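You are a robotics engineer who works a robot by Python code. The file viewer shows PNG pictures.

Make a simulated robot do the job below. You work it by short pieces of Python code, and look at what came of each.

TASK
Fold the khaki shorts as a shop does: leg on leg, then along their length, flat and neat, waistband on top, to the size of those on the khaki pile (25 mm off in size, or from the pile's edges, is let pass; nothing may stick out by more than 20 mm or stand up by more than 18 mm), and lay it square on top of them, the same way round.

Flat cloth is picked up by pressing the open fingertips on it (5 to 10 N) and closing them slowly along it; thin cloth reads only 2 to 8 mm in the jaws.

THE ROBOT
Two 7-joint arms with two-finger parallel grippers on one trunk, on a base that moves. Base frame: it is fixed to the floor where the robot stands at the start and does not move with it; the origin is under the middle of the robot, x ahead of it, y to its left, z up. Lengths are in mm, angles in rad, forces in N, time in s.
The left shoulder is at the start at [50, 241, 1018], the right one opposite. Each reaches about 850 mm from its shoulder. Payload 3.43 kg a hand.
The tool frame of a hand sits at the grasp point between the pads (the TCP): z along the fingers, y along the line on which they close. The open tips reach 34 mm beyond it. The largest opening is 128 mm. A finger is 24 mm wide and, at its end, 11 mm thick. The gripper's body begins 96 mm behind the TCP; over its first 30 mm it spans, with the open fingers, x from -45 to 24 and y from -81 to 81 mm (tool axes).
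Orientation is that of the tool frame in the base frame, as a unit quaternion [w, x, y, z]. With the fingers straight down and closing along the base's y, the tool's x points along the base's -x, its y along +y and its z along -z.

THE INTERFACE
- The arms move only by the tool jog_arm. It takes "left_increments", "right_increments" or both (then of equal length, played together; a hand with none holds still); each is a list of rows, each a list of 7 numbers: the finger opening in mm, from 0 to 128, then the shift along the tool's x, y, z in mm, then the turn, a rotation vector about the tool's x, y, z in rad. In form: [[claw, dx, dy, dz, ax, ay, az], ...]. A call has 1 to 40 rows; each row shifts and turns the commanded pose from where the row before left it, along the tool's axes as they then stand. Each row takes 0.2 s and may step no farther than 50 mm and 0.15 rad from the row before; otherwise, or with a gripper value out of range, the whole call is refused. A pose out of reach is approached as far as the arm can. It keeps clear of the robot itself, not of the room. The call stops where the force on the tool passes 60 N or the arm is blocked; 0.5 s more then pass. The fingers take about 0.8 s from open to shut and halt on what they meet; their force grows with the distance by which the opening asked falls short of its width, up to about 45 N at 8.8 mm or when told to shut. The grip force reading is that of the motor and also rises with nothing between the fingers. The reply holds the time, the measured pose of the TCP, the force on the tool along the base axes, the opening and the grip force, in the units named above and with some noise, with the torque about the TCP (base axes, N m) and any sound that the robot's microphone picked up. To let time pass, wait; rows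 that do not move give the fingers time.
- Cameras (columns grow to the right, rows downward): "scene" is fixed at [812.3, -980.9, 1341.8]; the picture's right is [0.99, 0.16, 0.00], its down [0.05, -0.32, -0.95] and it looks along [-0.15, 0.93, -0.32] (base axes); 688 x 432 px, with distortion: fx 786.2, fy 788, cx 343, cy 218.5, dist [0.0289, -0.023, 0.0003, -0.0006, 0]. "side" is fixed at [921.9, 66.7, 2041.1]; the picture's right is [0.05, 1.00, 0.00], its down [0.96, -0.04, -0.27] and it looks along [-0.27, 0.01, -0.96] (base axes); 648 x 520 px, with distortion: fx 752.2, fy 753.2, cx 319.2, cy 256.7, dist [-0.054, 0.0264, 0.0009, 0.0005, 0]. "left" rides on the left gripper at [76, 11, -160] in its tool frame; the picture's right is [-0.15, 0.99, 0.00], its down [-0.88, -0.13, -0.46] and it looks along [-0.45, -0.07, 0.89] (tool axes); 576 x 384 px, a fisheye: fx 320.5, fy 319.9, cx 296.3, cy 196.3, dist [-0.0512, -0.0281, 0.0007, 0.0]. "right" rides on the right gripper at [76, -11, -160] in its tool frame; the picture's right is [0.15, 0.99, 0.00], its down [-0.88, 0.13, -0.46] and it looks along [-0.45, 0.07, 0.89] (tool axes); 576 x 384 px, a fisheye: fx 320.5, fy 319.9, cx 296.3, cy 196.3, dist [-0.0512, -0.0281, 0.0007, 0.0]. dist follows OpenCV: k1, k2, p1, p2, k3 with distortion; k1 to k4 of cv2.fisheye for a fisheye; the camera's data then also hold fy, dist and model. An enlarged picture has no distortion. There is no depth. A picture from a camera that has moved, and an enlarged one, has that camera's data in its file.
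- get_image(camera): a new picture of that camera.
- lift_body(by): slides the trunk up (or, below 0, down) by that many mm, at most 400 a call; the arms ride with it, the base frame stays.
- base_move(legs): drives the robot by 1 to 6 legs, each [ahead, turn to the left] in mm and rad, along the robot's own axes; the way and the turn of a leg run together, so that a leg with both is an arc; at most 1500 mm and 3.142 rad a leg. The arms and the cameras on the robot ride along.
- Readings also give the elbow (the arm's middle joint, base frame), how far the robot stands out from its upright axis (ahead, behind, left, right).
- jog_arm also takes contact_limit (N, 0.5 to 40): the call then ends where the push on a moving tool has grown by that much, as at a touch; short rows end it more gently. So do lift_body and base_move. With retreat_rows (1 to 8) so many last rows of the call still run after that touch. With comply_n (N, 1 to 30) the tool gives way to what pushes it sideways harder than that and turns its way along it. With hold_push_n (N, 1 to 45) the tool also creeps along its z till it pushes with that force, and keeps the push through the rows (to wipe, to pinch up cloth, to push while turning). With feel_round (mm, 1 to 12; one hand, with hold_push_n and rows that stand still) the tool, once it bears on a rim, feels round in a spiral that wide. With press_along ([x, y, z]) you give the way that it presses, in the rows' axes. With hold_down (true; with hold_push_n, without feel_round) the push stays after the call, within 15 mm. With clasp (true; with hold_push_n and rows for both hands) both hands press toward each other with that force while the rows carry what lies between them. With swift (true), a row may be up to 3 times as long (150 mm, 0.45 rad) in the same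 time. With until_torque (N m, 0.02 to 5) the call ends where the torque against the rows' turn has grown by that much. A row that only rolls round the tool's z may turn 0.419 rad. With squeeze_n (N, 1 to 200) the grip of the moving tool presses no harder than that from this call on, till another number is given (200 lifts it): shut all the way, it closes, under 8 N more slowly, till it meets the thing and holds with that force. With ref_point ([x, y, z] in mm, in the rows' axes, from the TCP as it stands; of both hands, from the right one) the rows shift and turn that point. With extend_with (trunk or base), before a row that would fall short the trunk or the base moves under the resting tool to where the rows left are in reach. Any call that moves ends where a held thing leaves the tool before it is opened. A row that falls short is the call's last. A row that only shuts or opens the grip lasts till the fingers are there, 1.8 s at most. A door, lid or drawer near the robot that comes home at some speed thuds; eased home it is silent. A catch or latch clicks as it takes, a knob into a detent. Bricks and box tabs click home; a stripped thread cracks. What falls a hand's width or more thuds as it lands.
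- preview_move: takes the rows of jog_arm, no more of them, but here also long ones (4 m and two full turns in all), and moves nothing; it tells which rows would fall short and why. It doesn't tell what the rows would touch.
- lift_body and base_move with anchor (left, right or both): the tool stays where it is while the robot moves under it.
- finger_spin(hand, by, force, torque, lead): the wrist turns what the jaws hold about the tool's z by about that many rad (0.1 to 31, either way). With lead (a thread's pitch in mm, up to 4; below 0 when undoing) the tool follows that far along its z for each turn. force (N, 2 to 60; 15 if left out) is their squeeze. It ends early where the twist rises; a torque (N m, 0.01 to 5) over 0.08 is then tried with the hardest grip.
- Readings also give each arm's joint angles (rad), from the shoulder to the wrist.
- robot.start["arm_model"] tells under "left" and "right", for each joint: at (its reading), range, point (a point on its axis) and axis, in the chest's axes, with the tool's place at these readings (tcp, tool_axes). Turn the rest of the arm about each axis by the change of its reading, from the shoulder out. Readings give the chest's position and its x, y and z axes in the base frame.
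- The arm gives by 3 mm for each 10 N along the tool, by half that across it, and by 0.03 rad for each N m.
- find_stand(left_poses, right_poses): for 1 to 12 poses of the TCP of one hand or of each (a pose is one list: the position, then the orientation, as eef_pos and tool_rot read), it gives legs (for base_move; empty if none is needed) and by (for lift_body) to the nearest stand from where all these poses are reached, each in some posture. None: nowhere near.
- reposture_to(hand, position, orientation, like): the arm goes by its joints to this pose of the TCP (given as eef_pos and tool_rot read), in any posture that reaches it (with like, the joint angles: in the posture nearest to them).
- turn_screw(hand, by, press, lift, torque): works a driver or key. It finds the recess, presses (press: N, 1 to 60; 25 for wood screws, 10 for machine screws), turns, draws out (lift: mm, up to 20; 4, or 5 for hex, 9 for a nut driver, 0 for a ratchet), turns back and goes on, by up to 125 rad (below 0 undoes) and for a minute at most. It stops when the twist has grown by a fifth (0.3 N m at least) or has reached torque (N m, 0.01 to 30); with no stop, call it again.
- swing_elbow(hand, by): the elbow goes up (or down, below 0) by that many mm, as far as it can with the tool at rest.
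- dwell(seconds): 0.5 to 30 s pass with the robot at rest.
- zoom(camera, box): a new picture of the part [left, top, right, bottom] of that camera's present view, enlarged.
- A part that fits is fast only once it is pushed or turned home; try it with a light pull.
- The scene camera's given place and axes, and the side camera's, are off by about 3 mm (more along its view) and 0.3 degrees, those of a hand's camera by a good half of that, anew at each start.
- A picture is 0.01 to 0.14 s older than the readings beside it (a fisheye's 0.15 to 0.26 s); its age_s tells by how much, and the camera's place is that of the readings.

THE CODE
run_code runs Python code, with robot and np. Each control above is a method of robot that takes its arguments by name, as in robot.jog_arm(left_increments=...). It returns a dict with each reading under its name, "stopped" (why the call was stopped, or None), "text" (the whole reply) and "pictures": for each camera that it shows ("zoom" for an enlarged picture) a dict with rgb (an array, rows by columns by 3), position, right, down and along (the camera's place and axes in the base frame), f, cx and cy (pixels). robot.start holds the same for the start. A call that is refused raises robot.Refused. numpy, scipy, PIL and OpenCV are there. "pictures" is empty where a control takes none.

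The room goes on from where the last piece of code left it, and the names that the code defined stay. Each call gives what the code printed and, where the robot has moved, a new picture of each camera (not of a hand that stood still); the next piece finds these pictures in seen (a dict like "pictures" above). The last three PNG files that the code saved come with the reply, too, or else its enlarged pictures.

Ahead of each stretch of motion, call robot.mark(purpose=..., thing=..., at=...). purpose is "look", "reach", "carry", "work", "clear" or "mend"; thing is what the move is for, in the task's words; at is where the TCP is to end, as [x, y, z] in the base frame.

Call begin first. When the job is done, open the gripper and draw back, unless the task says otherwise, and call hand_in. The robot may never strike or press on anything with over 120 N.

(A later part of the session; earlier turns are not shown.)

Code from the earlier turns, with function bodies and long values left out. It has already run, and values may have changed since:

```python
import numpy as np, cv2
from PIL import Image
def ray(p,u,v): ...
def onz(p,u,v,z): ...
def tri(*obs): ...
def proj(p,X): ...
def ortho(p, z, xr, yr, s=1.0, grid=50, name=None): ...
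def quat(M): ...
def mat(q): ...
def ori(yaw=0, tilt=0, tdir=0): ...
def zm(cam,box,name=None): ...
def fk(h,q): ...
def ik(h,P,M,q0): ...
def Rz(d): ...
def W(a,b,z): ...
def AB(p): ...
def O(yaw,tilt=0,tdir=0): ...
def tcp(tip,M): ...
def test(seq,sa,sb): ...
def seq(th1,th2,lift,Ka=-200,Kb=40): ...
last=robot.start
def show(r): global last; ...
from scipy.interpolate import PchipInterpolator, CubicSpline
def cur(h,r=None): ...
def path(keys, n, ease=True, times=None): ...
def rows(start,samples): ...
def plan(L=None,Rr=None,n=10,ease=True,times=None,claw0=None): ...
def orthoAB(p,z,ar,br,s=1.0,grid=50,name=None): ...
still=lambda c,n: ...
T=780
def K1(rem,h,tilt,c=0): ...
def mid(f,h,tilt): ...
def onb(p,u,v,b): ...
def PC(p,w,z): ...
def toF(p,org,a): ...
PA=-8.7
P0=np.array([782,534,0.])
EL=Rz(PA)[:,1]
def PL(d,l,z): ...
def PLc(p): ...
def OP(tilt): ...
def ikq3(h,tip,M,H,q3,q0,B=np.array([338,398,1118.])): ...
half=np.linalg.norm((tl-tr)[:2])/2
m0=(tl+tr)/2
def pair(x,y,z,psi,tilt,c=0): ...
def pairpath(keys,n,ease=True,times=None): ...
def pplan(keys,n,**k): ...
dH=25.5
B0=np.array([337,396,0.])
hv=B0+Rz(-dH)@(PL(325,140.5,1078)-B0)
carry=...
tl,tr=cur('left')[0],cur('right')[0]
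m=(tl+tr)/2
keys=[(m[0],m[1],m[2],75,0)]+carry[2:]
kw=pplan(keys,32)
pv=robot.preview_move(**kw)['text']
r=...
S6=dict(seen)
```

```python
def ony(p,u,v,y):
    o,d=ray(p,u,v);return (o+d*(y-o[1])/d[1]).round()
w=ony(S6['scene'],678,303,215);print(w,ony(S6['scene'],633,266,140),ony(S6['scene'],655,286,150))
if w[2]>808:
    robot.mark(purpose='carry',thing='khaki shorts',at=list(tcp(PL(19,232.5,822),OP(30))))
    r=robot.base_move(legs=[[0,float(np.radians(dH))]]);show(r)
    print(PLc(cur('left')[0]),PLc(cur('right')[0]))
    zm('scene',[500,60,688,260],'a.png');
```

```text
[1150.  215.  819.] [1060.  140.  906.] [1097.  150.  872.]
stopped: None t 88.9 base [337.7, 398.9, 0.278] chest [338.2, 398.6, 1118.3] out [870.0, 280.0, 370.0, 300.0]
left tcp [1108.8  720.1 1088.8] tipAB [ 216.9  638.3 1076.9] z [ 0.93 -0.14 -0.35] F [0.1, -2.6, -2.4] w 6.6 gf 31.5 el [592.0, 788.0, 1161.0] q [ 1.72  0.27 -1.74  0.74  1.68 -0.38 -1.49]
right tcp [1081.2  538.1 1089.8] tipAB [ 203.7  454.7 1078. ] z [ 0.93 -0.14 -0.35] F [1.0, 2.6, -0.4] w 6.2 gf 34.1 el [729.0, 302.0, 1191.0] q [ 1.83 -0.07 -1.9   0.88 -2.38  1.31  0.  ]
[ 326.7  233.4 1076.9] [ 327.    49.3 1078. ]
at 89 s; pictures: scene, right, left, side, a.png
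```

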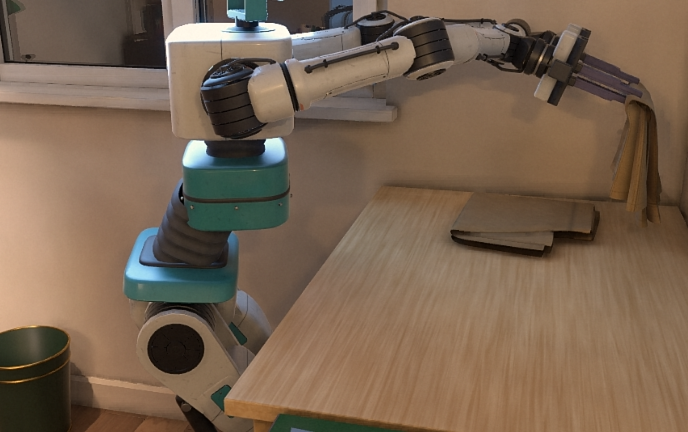

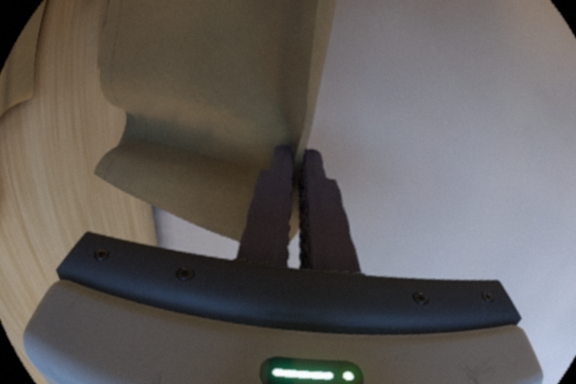

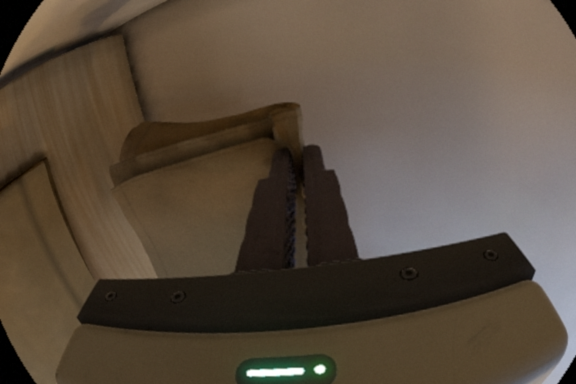

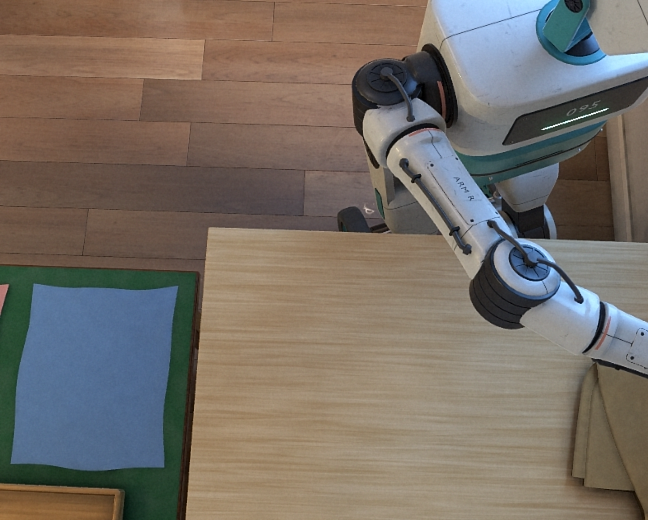

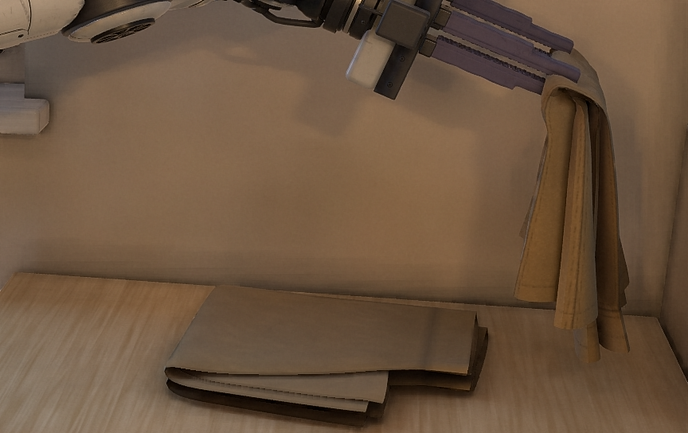

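```python
S7=dict(seen)
zs=zm('scene',[560,70,688,240],'a.png')
z0=zm('scene',[500,60,688,260])
def onl(p,u,v,l):
    o,d=ray(p,u,v); t=(l-(o-P0)@EL)/(d@EL); return PLc(o+t*d)
print('outer hem',onl(z0,516,298,-5),onl(z0,554,302,-10),'inner hem',onl(z0,556,327,0),onl(z0,585,324,0),'waist',onl(z0,588,360,88),onl(z0,618,349,85),'apex',onl(z0,548,80,0))
print('tip right',onl(z0,578,74,37),PLc(cur('right')[0]))
zm('left',[0,90,300,290],'b.png');zm('right',[0,0,330,260],'c.png');
```

```text
outer hem [307.  -5. 906.] [337.6 -10.  906.9] inner hem [342.2   0.  881.8] [365.1   0.  886.8] waist [377.8  88.  826.2] [401.5  85.  840.3] apex [ 312.4    0.  1093.3]
tip right [ 336.9   37.  1093.4] [ 327.    49.3 1078. ]
at 92 s; pictures: a.png, b.png, c.png
```

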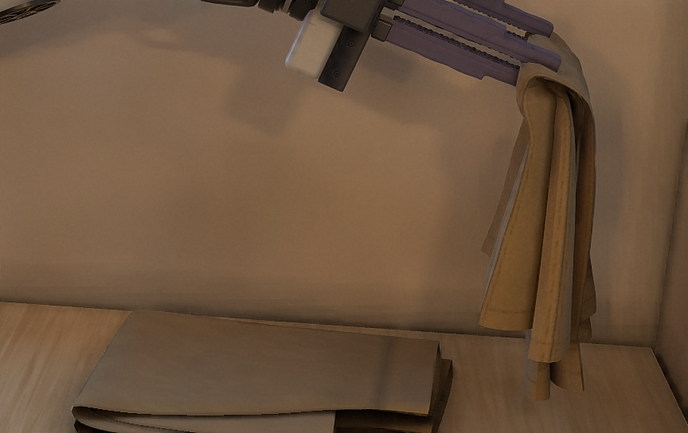

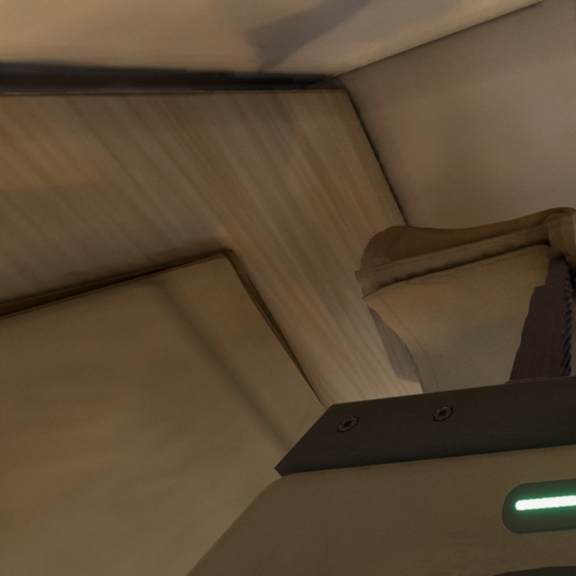

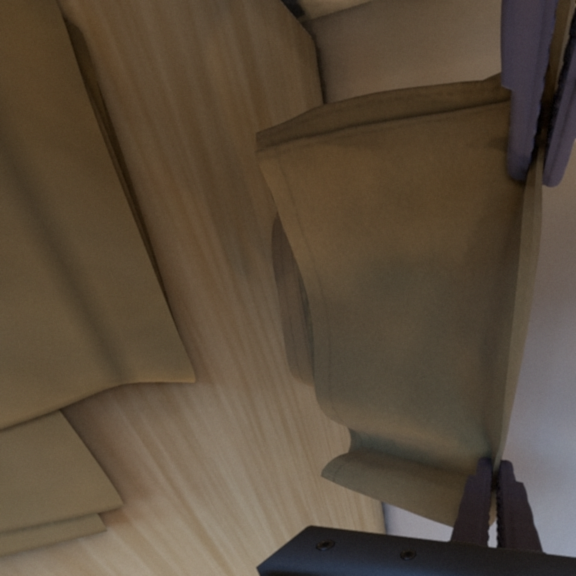

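```python
ZP=805
def kp(d,h,tilt,l=140.5,c=0,dpsi=0):
    p=PL(d,l,ZP+h);return (p[0],p[1],p[2],PA+dpsi,tilt,c)
tl,tr=cur('left')[0],cur('right')[0];m=(tl+tr)/2
keys=[(m[0],m[1],m[2],PA,69.7,0),kp(287,231,63),kp(235,177,54),kp(200,149,48)]
kw=pplan(keys,12)
pv=robot.preview_move(**kw)['text'];print(pv)
if 'every row' in pv:
    r=robot.jog_arm(**kw);show(r)
    print(PLc(cur('left')[0]),PLc(cur('right')[0]))
    zm('scene',[480,110,688,270],'a.png');zm('right',[0,0,330,260],'c.png');
```

```text
every row is in reach
stopped: None t 94.7 base [337.7, 398.8, 0.278] chest [338.1, 398.4, 1119.1] out [760.0, 280.0, 460.0, 290.0]
left tcp [989.5 737.7 977.2] tipAB [ 90.1 647.  954.5] z [ 0.74 -0.11 -0.67] F [1.6, -2.7, -0.6] w 6.6 gf 31.3 el [534.0, 860.0, 1179.0] q [ 1.82  0.56 -1.94  1.3   1.52 -0.6  -1.14]
right tcp [961.6 555.4 977. ] tipAB [ 76.5 463.1 954.2] z [ 0.73 -0.11 -0.67] F [2.8, 1.9, 0.6] w 6.2 gf 33.3 el [740.0, 287.0, 1171.0] q [ 1.75 -0.01 -1.78  1.22 -2.16  1.52  0.13]
[199.7 232.8 954.5] [199.5  48.4 954.2]
at 95 s; pictures: scene, right, left, side, a.png, c.png
```

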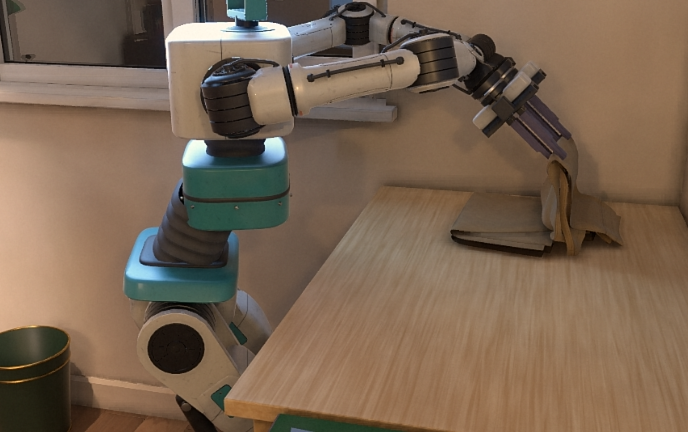

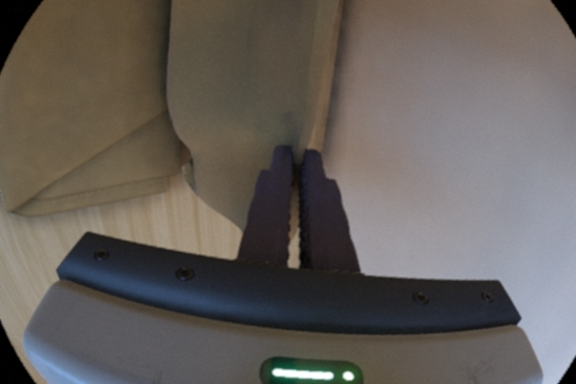

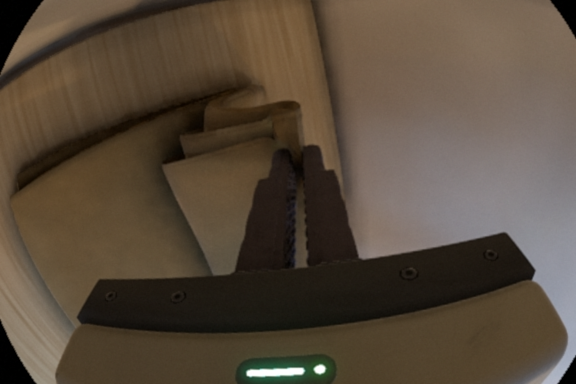

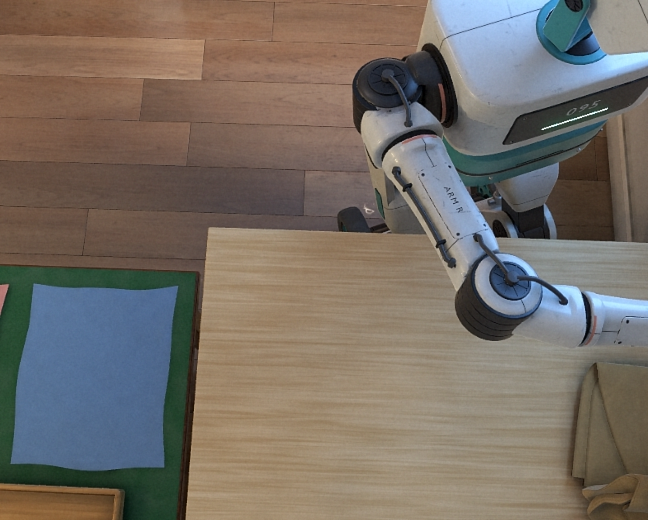

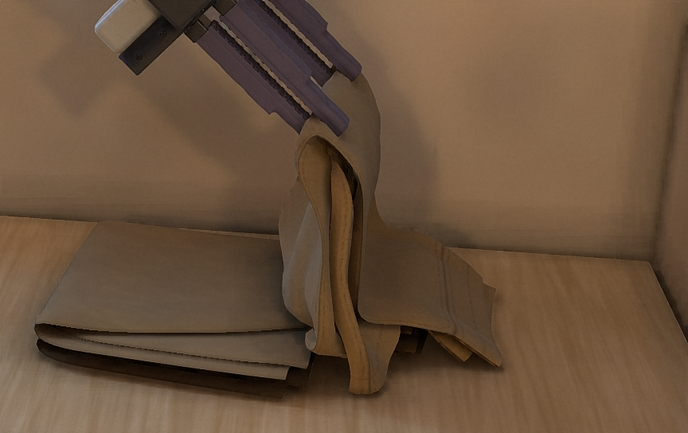

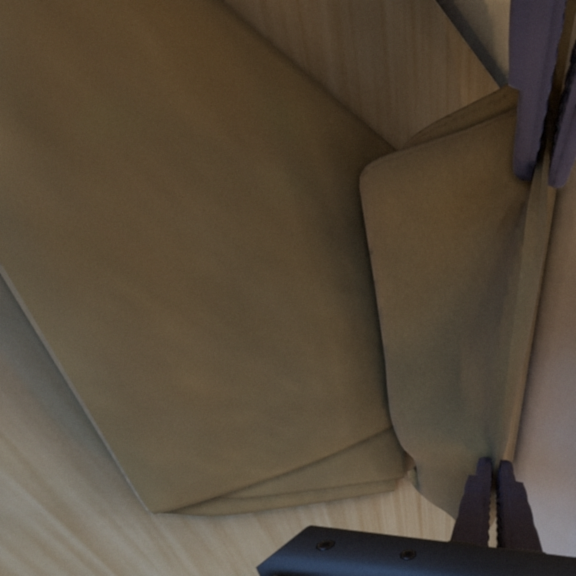

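```python
S8=dict(seen)
for H in (26,29,32):
    print(H,'now',ikq3('left',cur('left')[0],cur('left')[1],H,-1.94,last['left_joint angles']),'end',ikq3('left',PL(19,232.5,821),OP(27),H,-2.0,[1.7,.8,-2,1.7,1.3,-.9,-1.]))
zm('left',[0,40,340,300],'b.png');zm('side',[548,400,648,520],'c.png')
r=robot.base_move(legs=[[0,float(np.radians(16))]],anchor='both');show(r)
print(PLc(cur('left')[0]),PLc(cur('right')[0]))
```

```text
26 now (array([ 1.78,  0.24, -1.94,  1.01,  1.78, -0.58, -1.4 ]), np.float64(0.0), array([ 523.,  819., 1174.]), 553) end (array([ 1.74,  0.57, -2.  ,  1.55,  1.53, -0.8 , -1.15]), np.float64(0.0), array([ 452.,  891., 1156.]), 464)
29 now (array([ 1.76,  0.14, -1.94,  0.9 ,  1.87, -0.59, -1.49]), np.float64(0.0), array([ 520.,  803., 1170.]), 566) end (array([ 1.74,  0.48, -2.  ,  1.48,  1.58, -0.79, -1.19]), np.float64(0.0), array([ 448.,  881., 1156.]), 477)
32 now (array([ 1.74,  0.03, -1.94,  0.78,  1.97, -0.6 , -1.6 ]), np.float64(0.0), array([ 517.,  785., 1164.]), 579) end (array([ 1.73,  0.4 , -2.  ,  1.42,  1.63, -0.78, -1.25]), np.float64(0.0), array([ 444.,  870., 1156.]), 489)
stopped: None t 97.9 base [336.9, 400.6, 0.557] chest [338.0, 398.4, 1118.4] out [770.0, 280.0, 310.0, 410.0]
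left tcp [989.1 737.5 977.1] tipAB [ 89.6 646.7 954.3] z [ 0.73 -0.11 -0.67] F [0.8, -0.2, -0.7] w 6.6 gf 31.1 el [517.0, 791.0, 1144.0] q [ 1.66  0.05 -1.73  0.78  1.74 -0.69 -1.56]
right tcp [962.1 555.9 977.2] tipAB [ 76.9 463.7 954.4] z [ 0.73 -0.11 -0.67] F [-0.5, 3.0, -1.2] w 6.2 gf 34.2 el [806.0, 285.0, 1180.0] q [ 1.8   0.4  -1.83  1.58 -2.16  1.66  0.3 ]
[199.2 232.5 954.3] [199.9  49.  954.4]
at 98 s; pictures: scene, side, b.png, c.png
```

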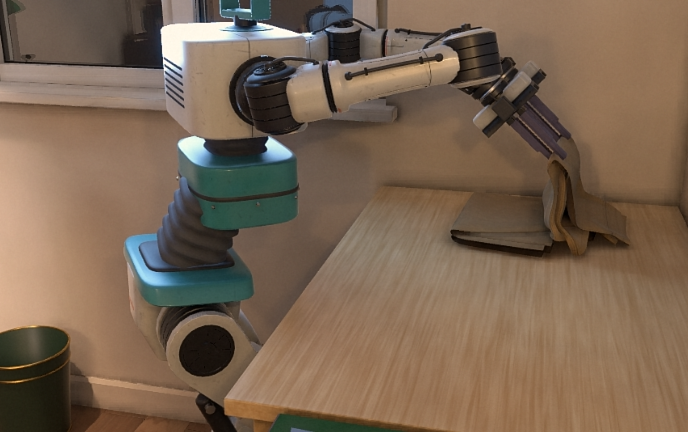

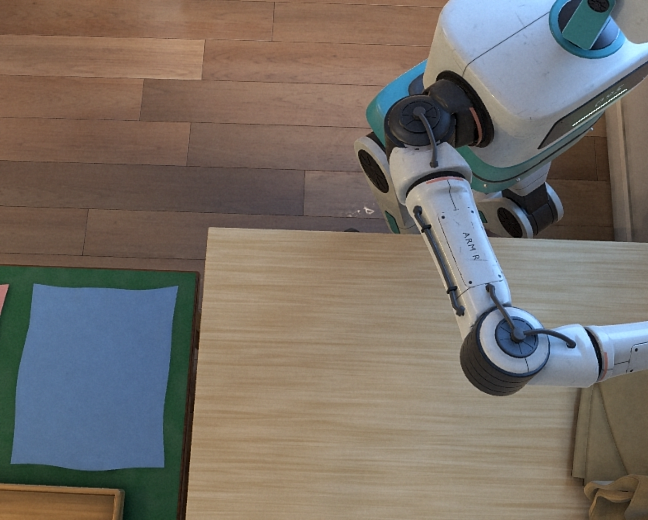

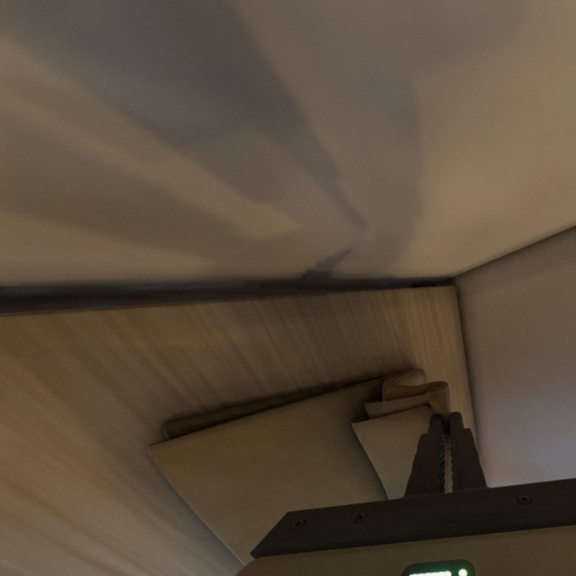

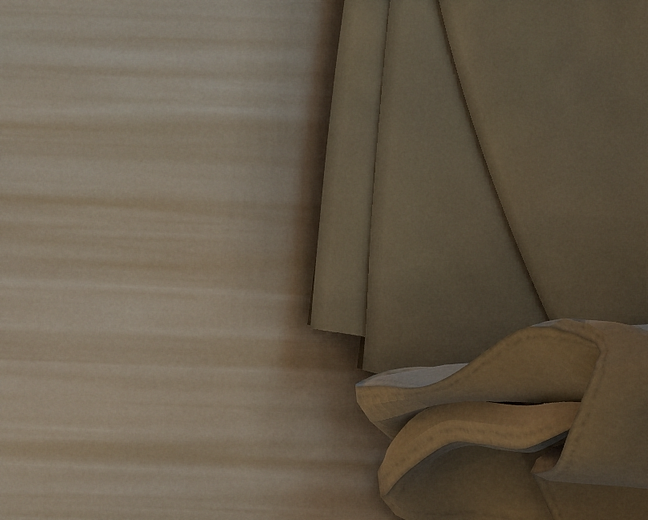

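```python
zm('scene',[480,110,688,270],'a.png');zm('left',[120,60,340,280],'b.png');zm('side',[548,400,648,520],'c.png');
```

```text
at 98 s; pictures: a.png, b.png, c.png
```

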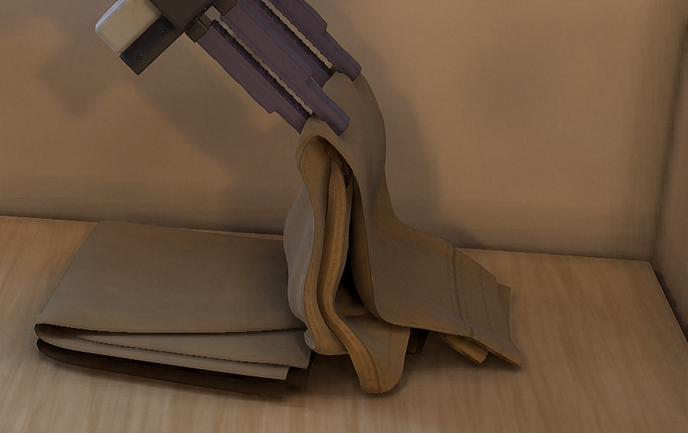

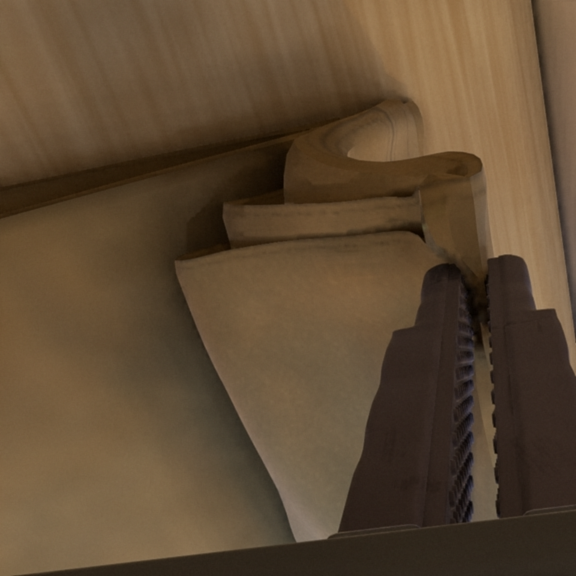

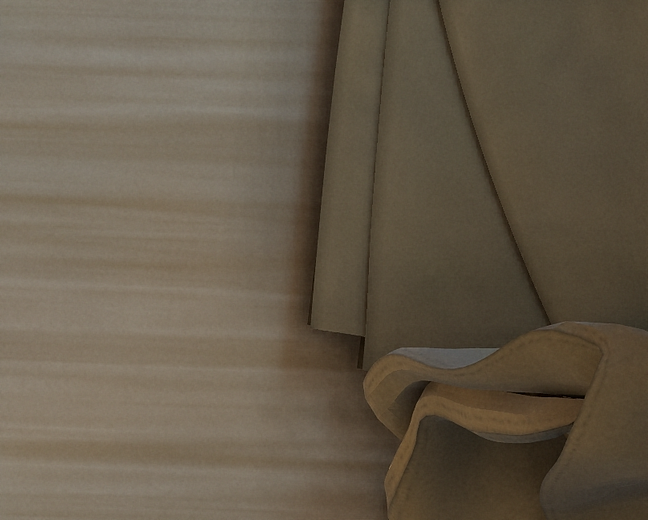

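```python
tl,tr=cur('left')[0],cur('right')[0];m=(tl+tr)/2
keys=[(m[0],m[1],m[2],PA,48,0),kp(135,120,37),kp(55,62,26)]
kw=pplan(keys,12)
pv=robot.preview_move(**kw)['text'];print(pv)
if 'every row' in pv:
    r=robot.jog_arm(**kw);show(r)
    print(PLc(cur('left')[0]),PLc(cur('right')[0]))
    zm('scene',[430,140,650,280],'a.png');zm('side',[528,340,648,520],'c.png');
```

```text
every row is in reach
stopped: None t 101.1 base [336.9, 400.6, 0.557] chest [338.2, 398.3, 1118.4] out [660.0, 280.0, 380.0, 390.0]
left tcp [857.  757.7 897.1] tipAB [-54.  657.2 866.6] z [ 0.43 -0.07 -0.9 ] F [1.8, -2.7, -0.5] w 6.6 gf 30.6 el [468.0, 850.0, 1158.0] q [ 1.72  0.3  -1.86  1.22  1.7  -0.94 -1.36]
right tcp [828.8 575.4 897.6] tipAB [-67.7 473.4 867.1] z [ 0.44 -0.06 -0.9 ] F [2.8, 0.8, 0.0] w 5.9 gf 32.4 el [807.0, 302.0, 1140.0] q [ 1.65  0.35 -1.7   1.72 -1.91  1.68  0.49]
[ 55.2 232.4 866.6] [ 55.   48.1 867.1]
at 101 s; pictures: scene, right, left, side, a.png, c.png
```

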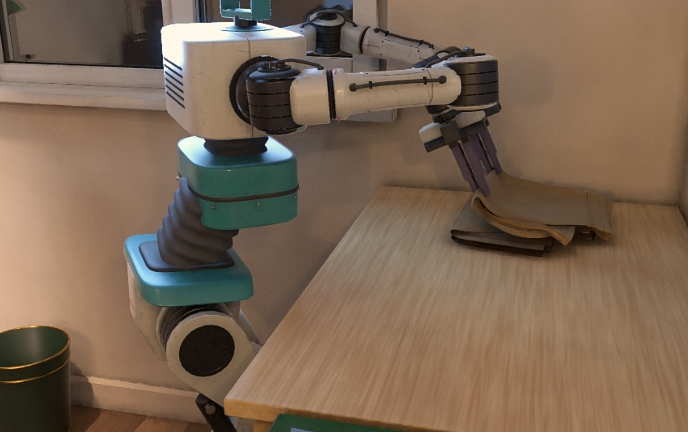

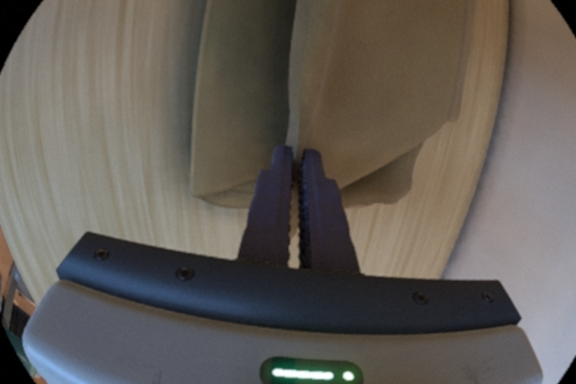

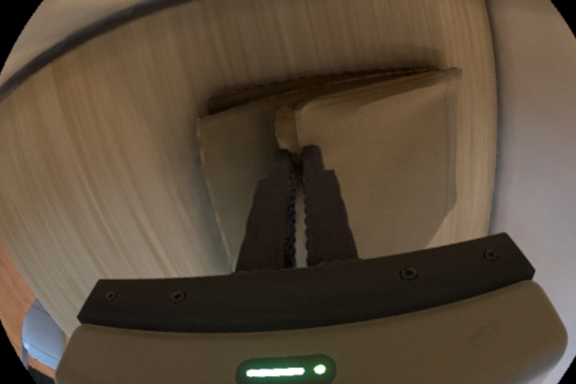

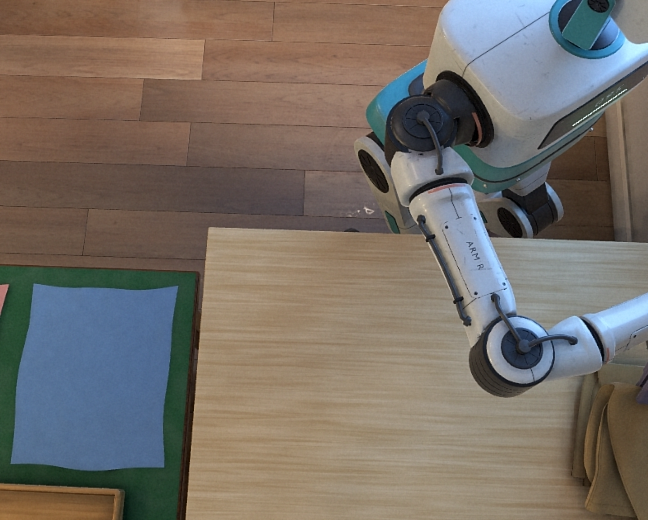

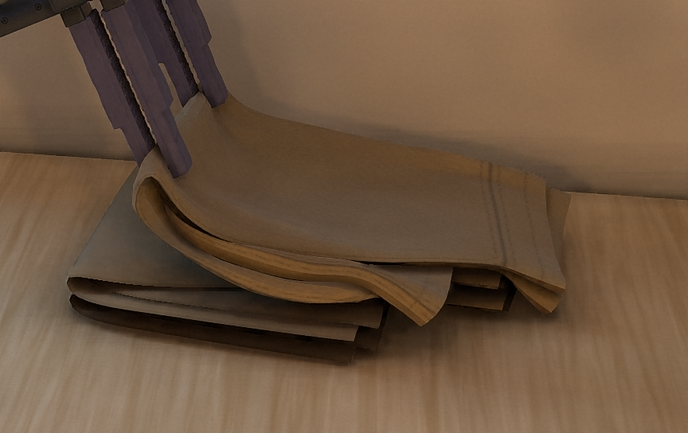

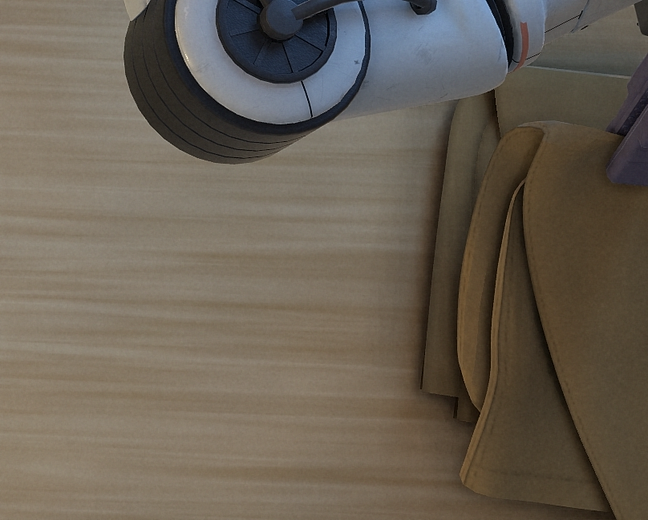

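```python
S9=dict(seen)
zm('scene',[515,205,595,260],'a.png')
ortho(toF(zm('left',[170,40,490,290]),P0,PA),808,(-30,350),(100,330),2.5,grid=25,name='b.png')
ortho(toF(zm('right',[170,0,490,230]),P0,PA),808,(-30,350),(-70,160),2.5,grid=25,name='c.png')
```

```text
at 101 s; pictures: a.png, b.png, c.png
```

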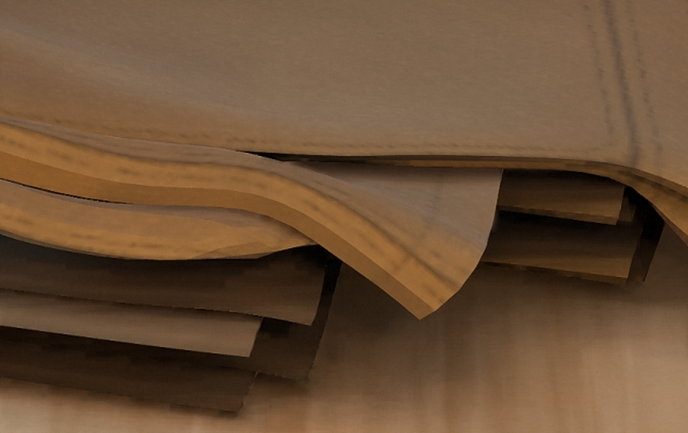

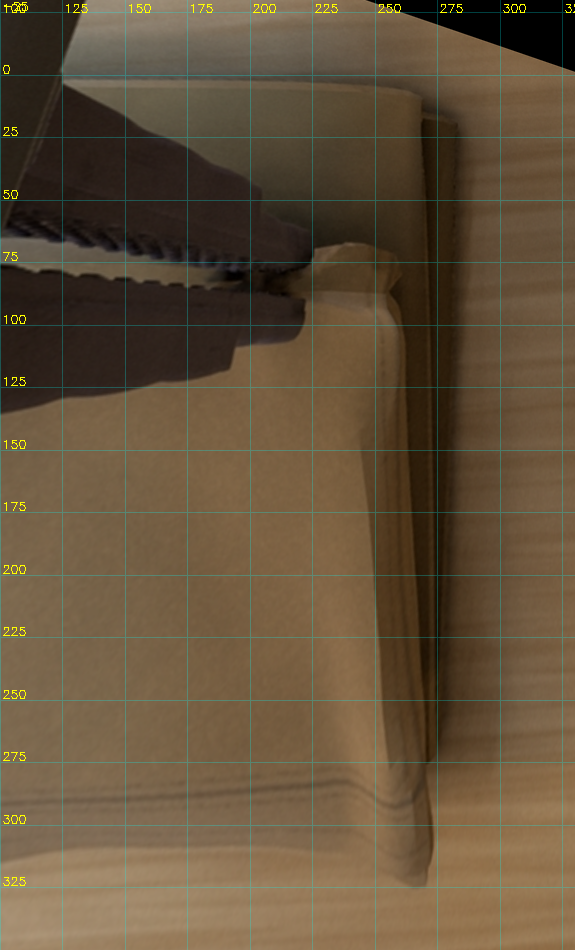

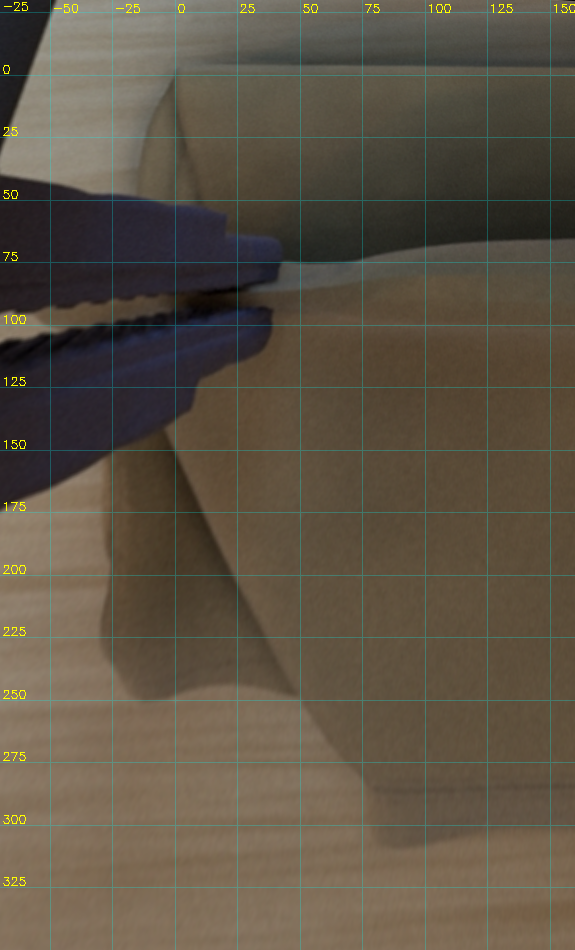

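```python
def enh(p,name,g=0.6):
    im=p['rgb'].astype(float)/255;im=im/np.percentile(im,99.5);Image.fromarray((np.clip(im,0,1)**g*255).astype(np.uint8)).save(name)
enh(zm('side',[560,430,648,520]),'a.png',.8)
enh(zm('scene',[470,185,590,260]),'b.png')
enh(zm('right',[330,130,440,230]),'c.png',.8)
```

```text
at 101 s; pictures: a.png, b.png, c.png
```

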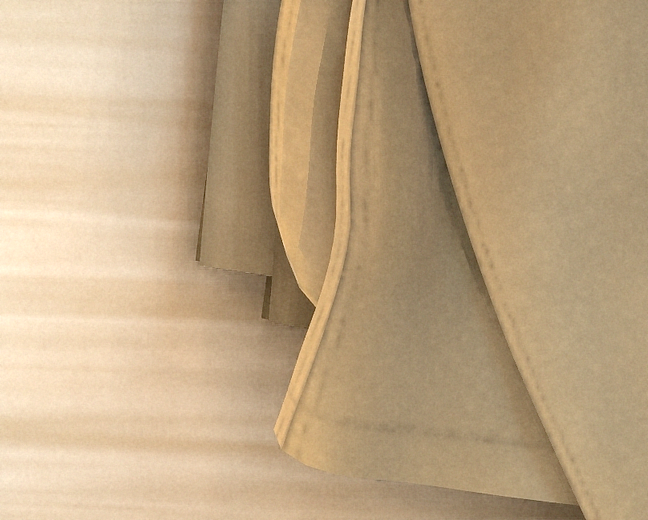

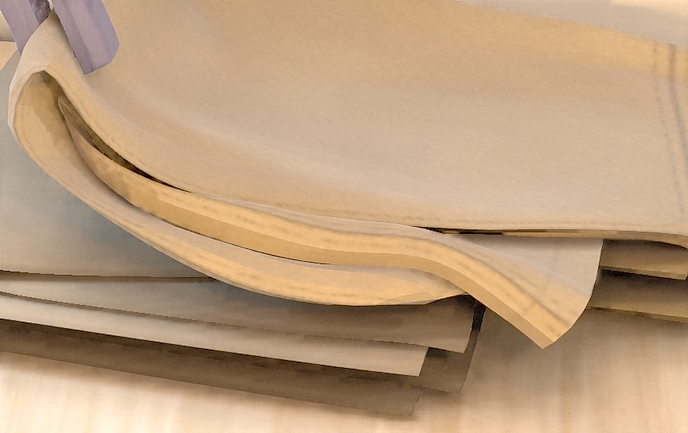

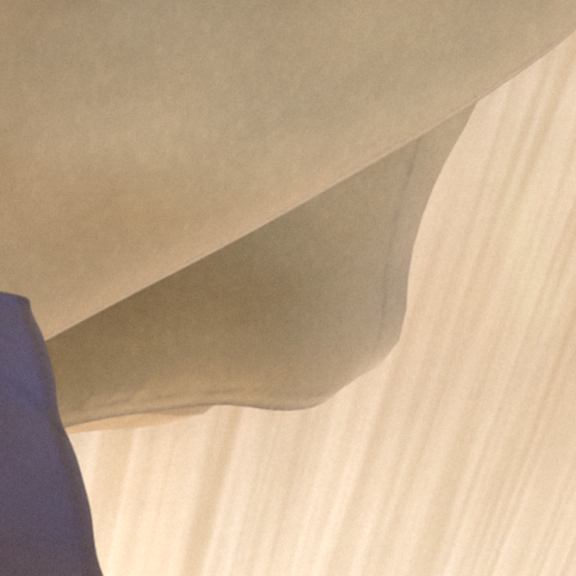

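```python
tl,tr=cur('left')[0],cur('right')[0];m=(tl+tr)/2
keys=[(m[0],m[1],m[2],PA,26,0),kp(36,55,23,l=152,dpsi=9)]
kw=pplan(keys,8)
pv=robot.preview_move(**kw)['text'];print(pv)
if 'every row' in pv:
    robot.mark(purpose='mend',thing='khaki shorts (tucked hem corner)',at=list(tcp(*pair(*keys[-1])[0][:2])))
    r=robot.jog_arm(**kw);show(r)
    print(PLc(cur('left')[0]),PLc(cur('right')[0]))
    enh(zm('scene',[440,160,630,270]),'a.png');enh(zm('side',[548,380,648,520]),'c.png',.8)
```

```text
every row is in reach
stopped: None t 103.2 base [336.9, 400.6, 0.557] chest [338.1, 398.3, 1118.8] out [640.0, 280.0, 400.0, 390.0]
left tcp [826.8 770.7 891.3] tipAB [-86.7 670.2 860. ] z [ 0.39  0.01 -0.92] F [2.3, -3.3, -0.7] w 6.6 gf 30.9 el [455.0, 858.0, 1175.0] q [ 1.78  0.34 -1.95  1.35  1.66 -0.96 -1.12]
right tcp [827.7 587.  890.6] tipAB [-71.7 486.9 859.2] z [ 0.38 -0.   -0.92] F [0.1, -0.3, 1.5] w 5.9 gf 32.0 el [809.0, 297.0, 1136.0] q [ 1.64  0.37 -1.68  1.7  -1.9   1.6   0.32]
[ 21.6 243.  860. ] [ 50.1  61.3 859.2]
at 103 s; pictures: scene, right, left, side, a.png, c.png
```

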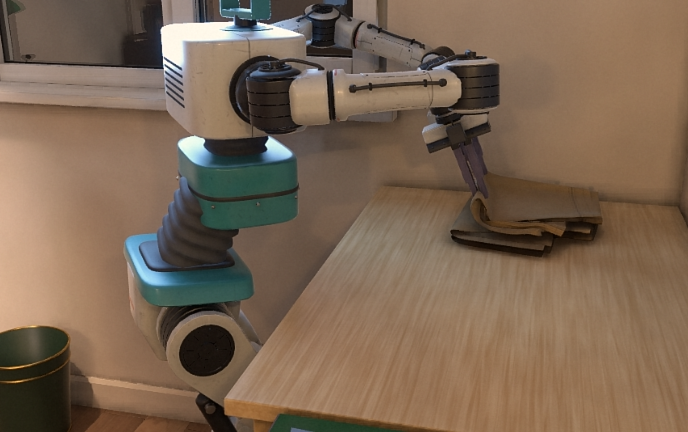

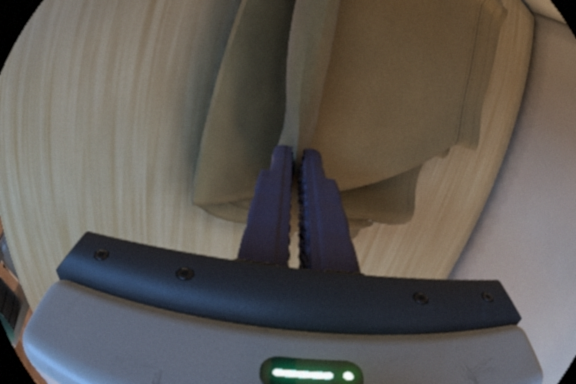

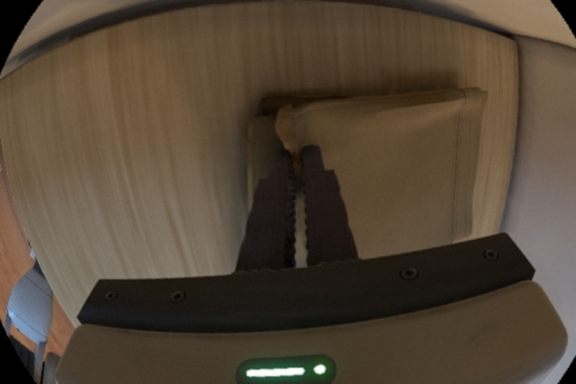

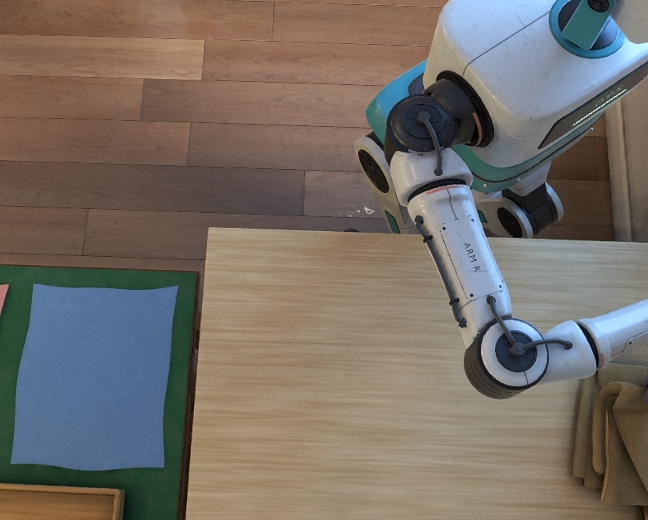

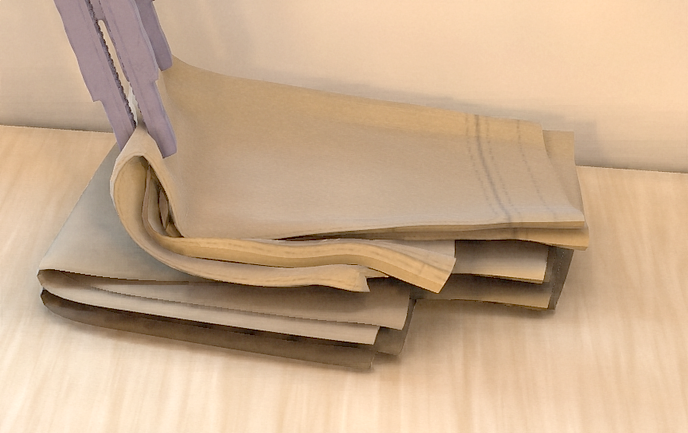

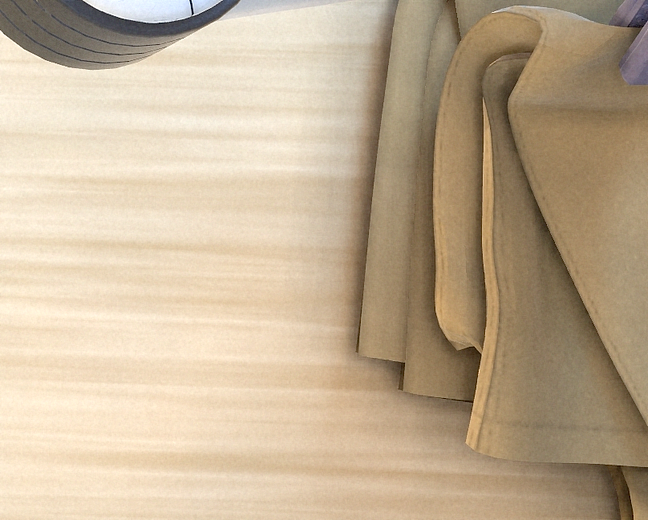

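```python
S10=dict(seen)
enh(zm('scene',[505,205,585,255]),'a.png')
ortho(toF(zm('side',[528,340,648,520]),P0,PA),812,(-20,260),(-60,90),3.5,grid=25,name='b.png')
ortho(toF(zm('left',[220,50,510,290]),P0,PA),815,(-30,350),(100,350),2.5,grid=25,name='c.png')
```

```text
at 103 s; pictures: a.png, b.png, c.png
```

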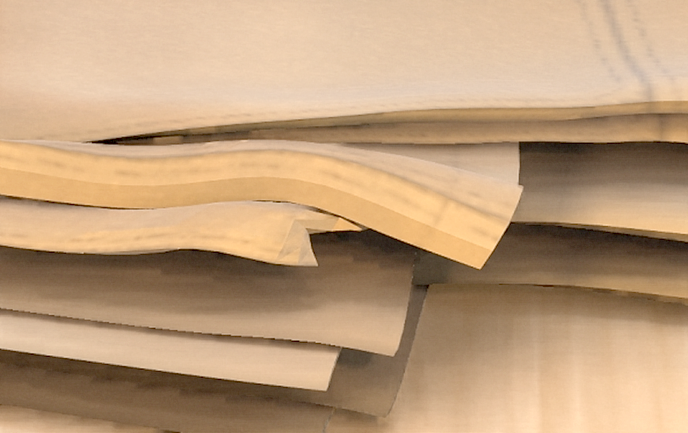

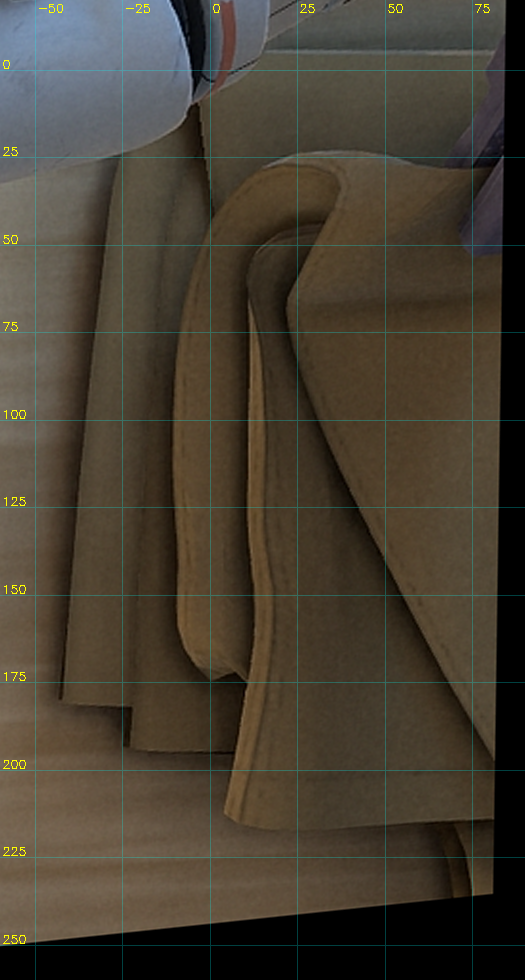

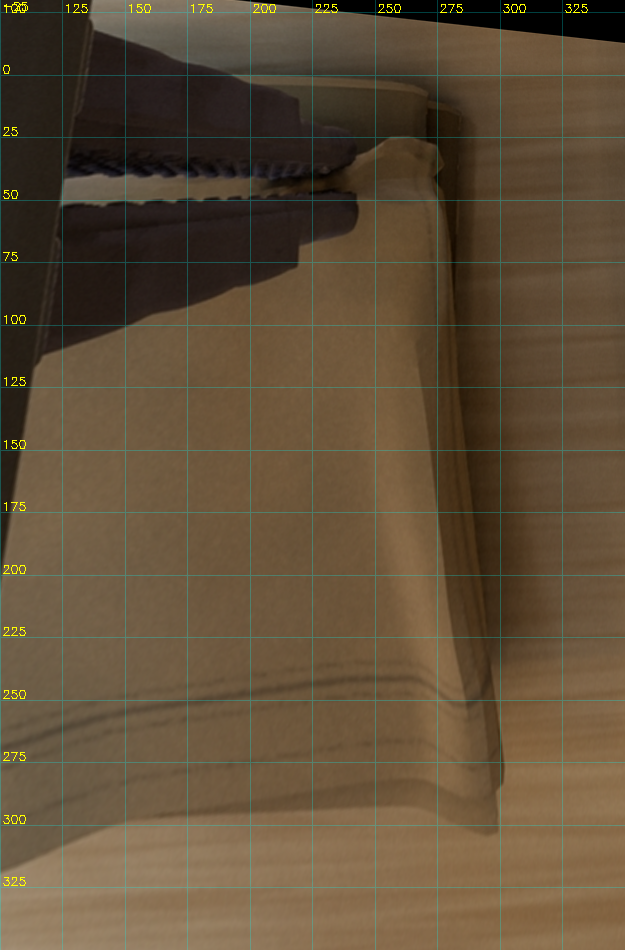

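```python
tl,tr=cur('left')[0],cur('right')[0];m=(tl+tr)/2
keys=[(m[0],m[1],m[2],PA+9,23,0),kp(24,54,23,l=161,dpsi=3)]
kw=pplan(keys,6)
pv=robot.preview_move(**kw)['text'];print(pv)
if 'every row' in pv:
    r=robot.jog_arm(**kw);show(r)
    print(PLc(cur('left')[0]),PLc(cur('right')[0]))
    enh(zm('scene',[440,160,630,270]),'a.png');enh(zm('scene',[495,205,575,255]),'b.png')
    ortho(toF(zm('side',[528,340,648,520]),P0,PA),812,(-20,260),(-60,90),3.5,grid=25,name='c.png')
```

```text
every row is in reach
stopped: None t 104.9 base [336.9, 400.6, 0.557] chest [338.1, 398.3, 1118.8] out [650.0, 280.0, 410.0, 370.0]
left tcp [825.9 782.9 890.7] tipAB [-88.6 680.6 859.4] z [ 0.39 -0.04 -0.92] F [1.8, -2.3, -1.3] w 6.6 gf 30.9 el [448.0, 866.0, 1165.0] q [ 1.75  0.38 -1.9   1.3   1.71 -0.97 -1.31]
right tcp [808.  599.5 890.2] tipAB [-91.8 496.5 859. ] z [ 0.4  -0.04 -0.92] F [2.5, -0.5, 0.2] w 5.9 gf 32.1 el [801.0, 322.0, 1134.0] q [ 1.63  0.29 -1.68  1.66 -1.89  1.66  0.46]
[ 19.  253.2 859.4] [ 29.3  69.4 859. ]
at 105 s; pictures: scene, right, left, side, a.png, b.png, c.png
```

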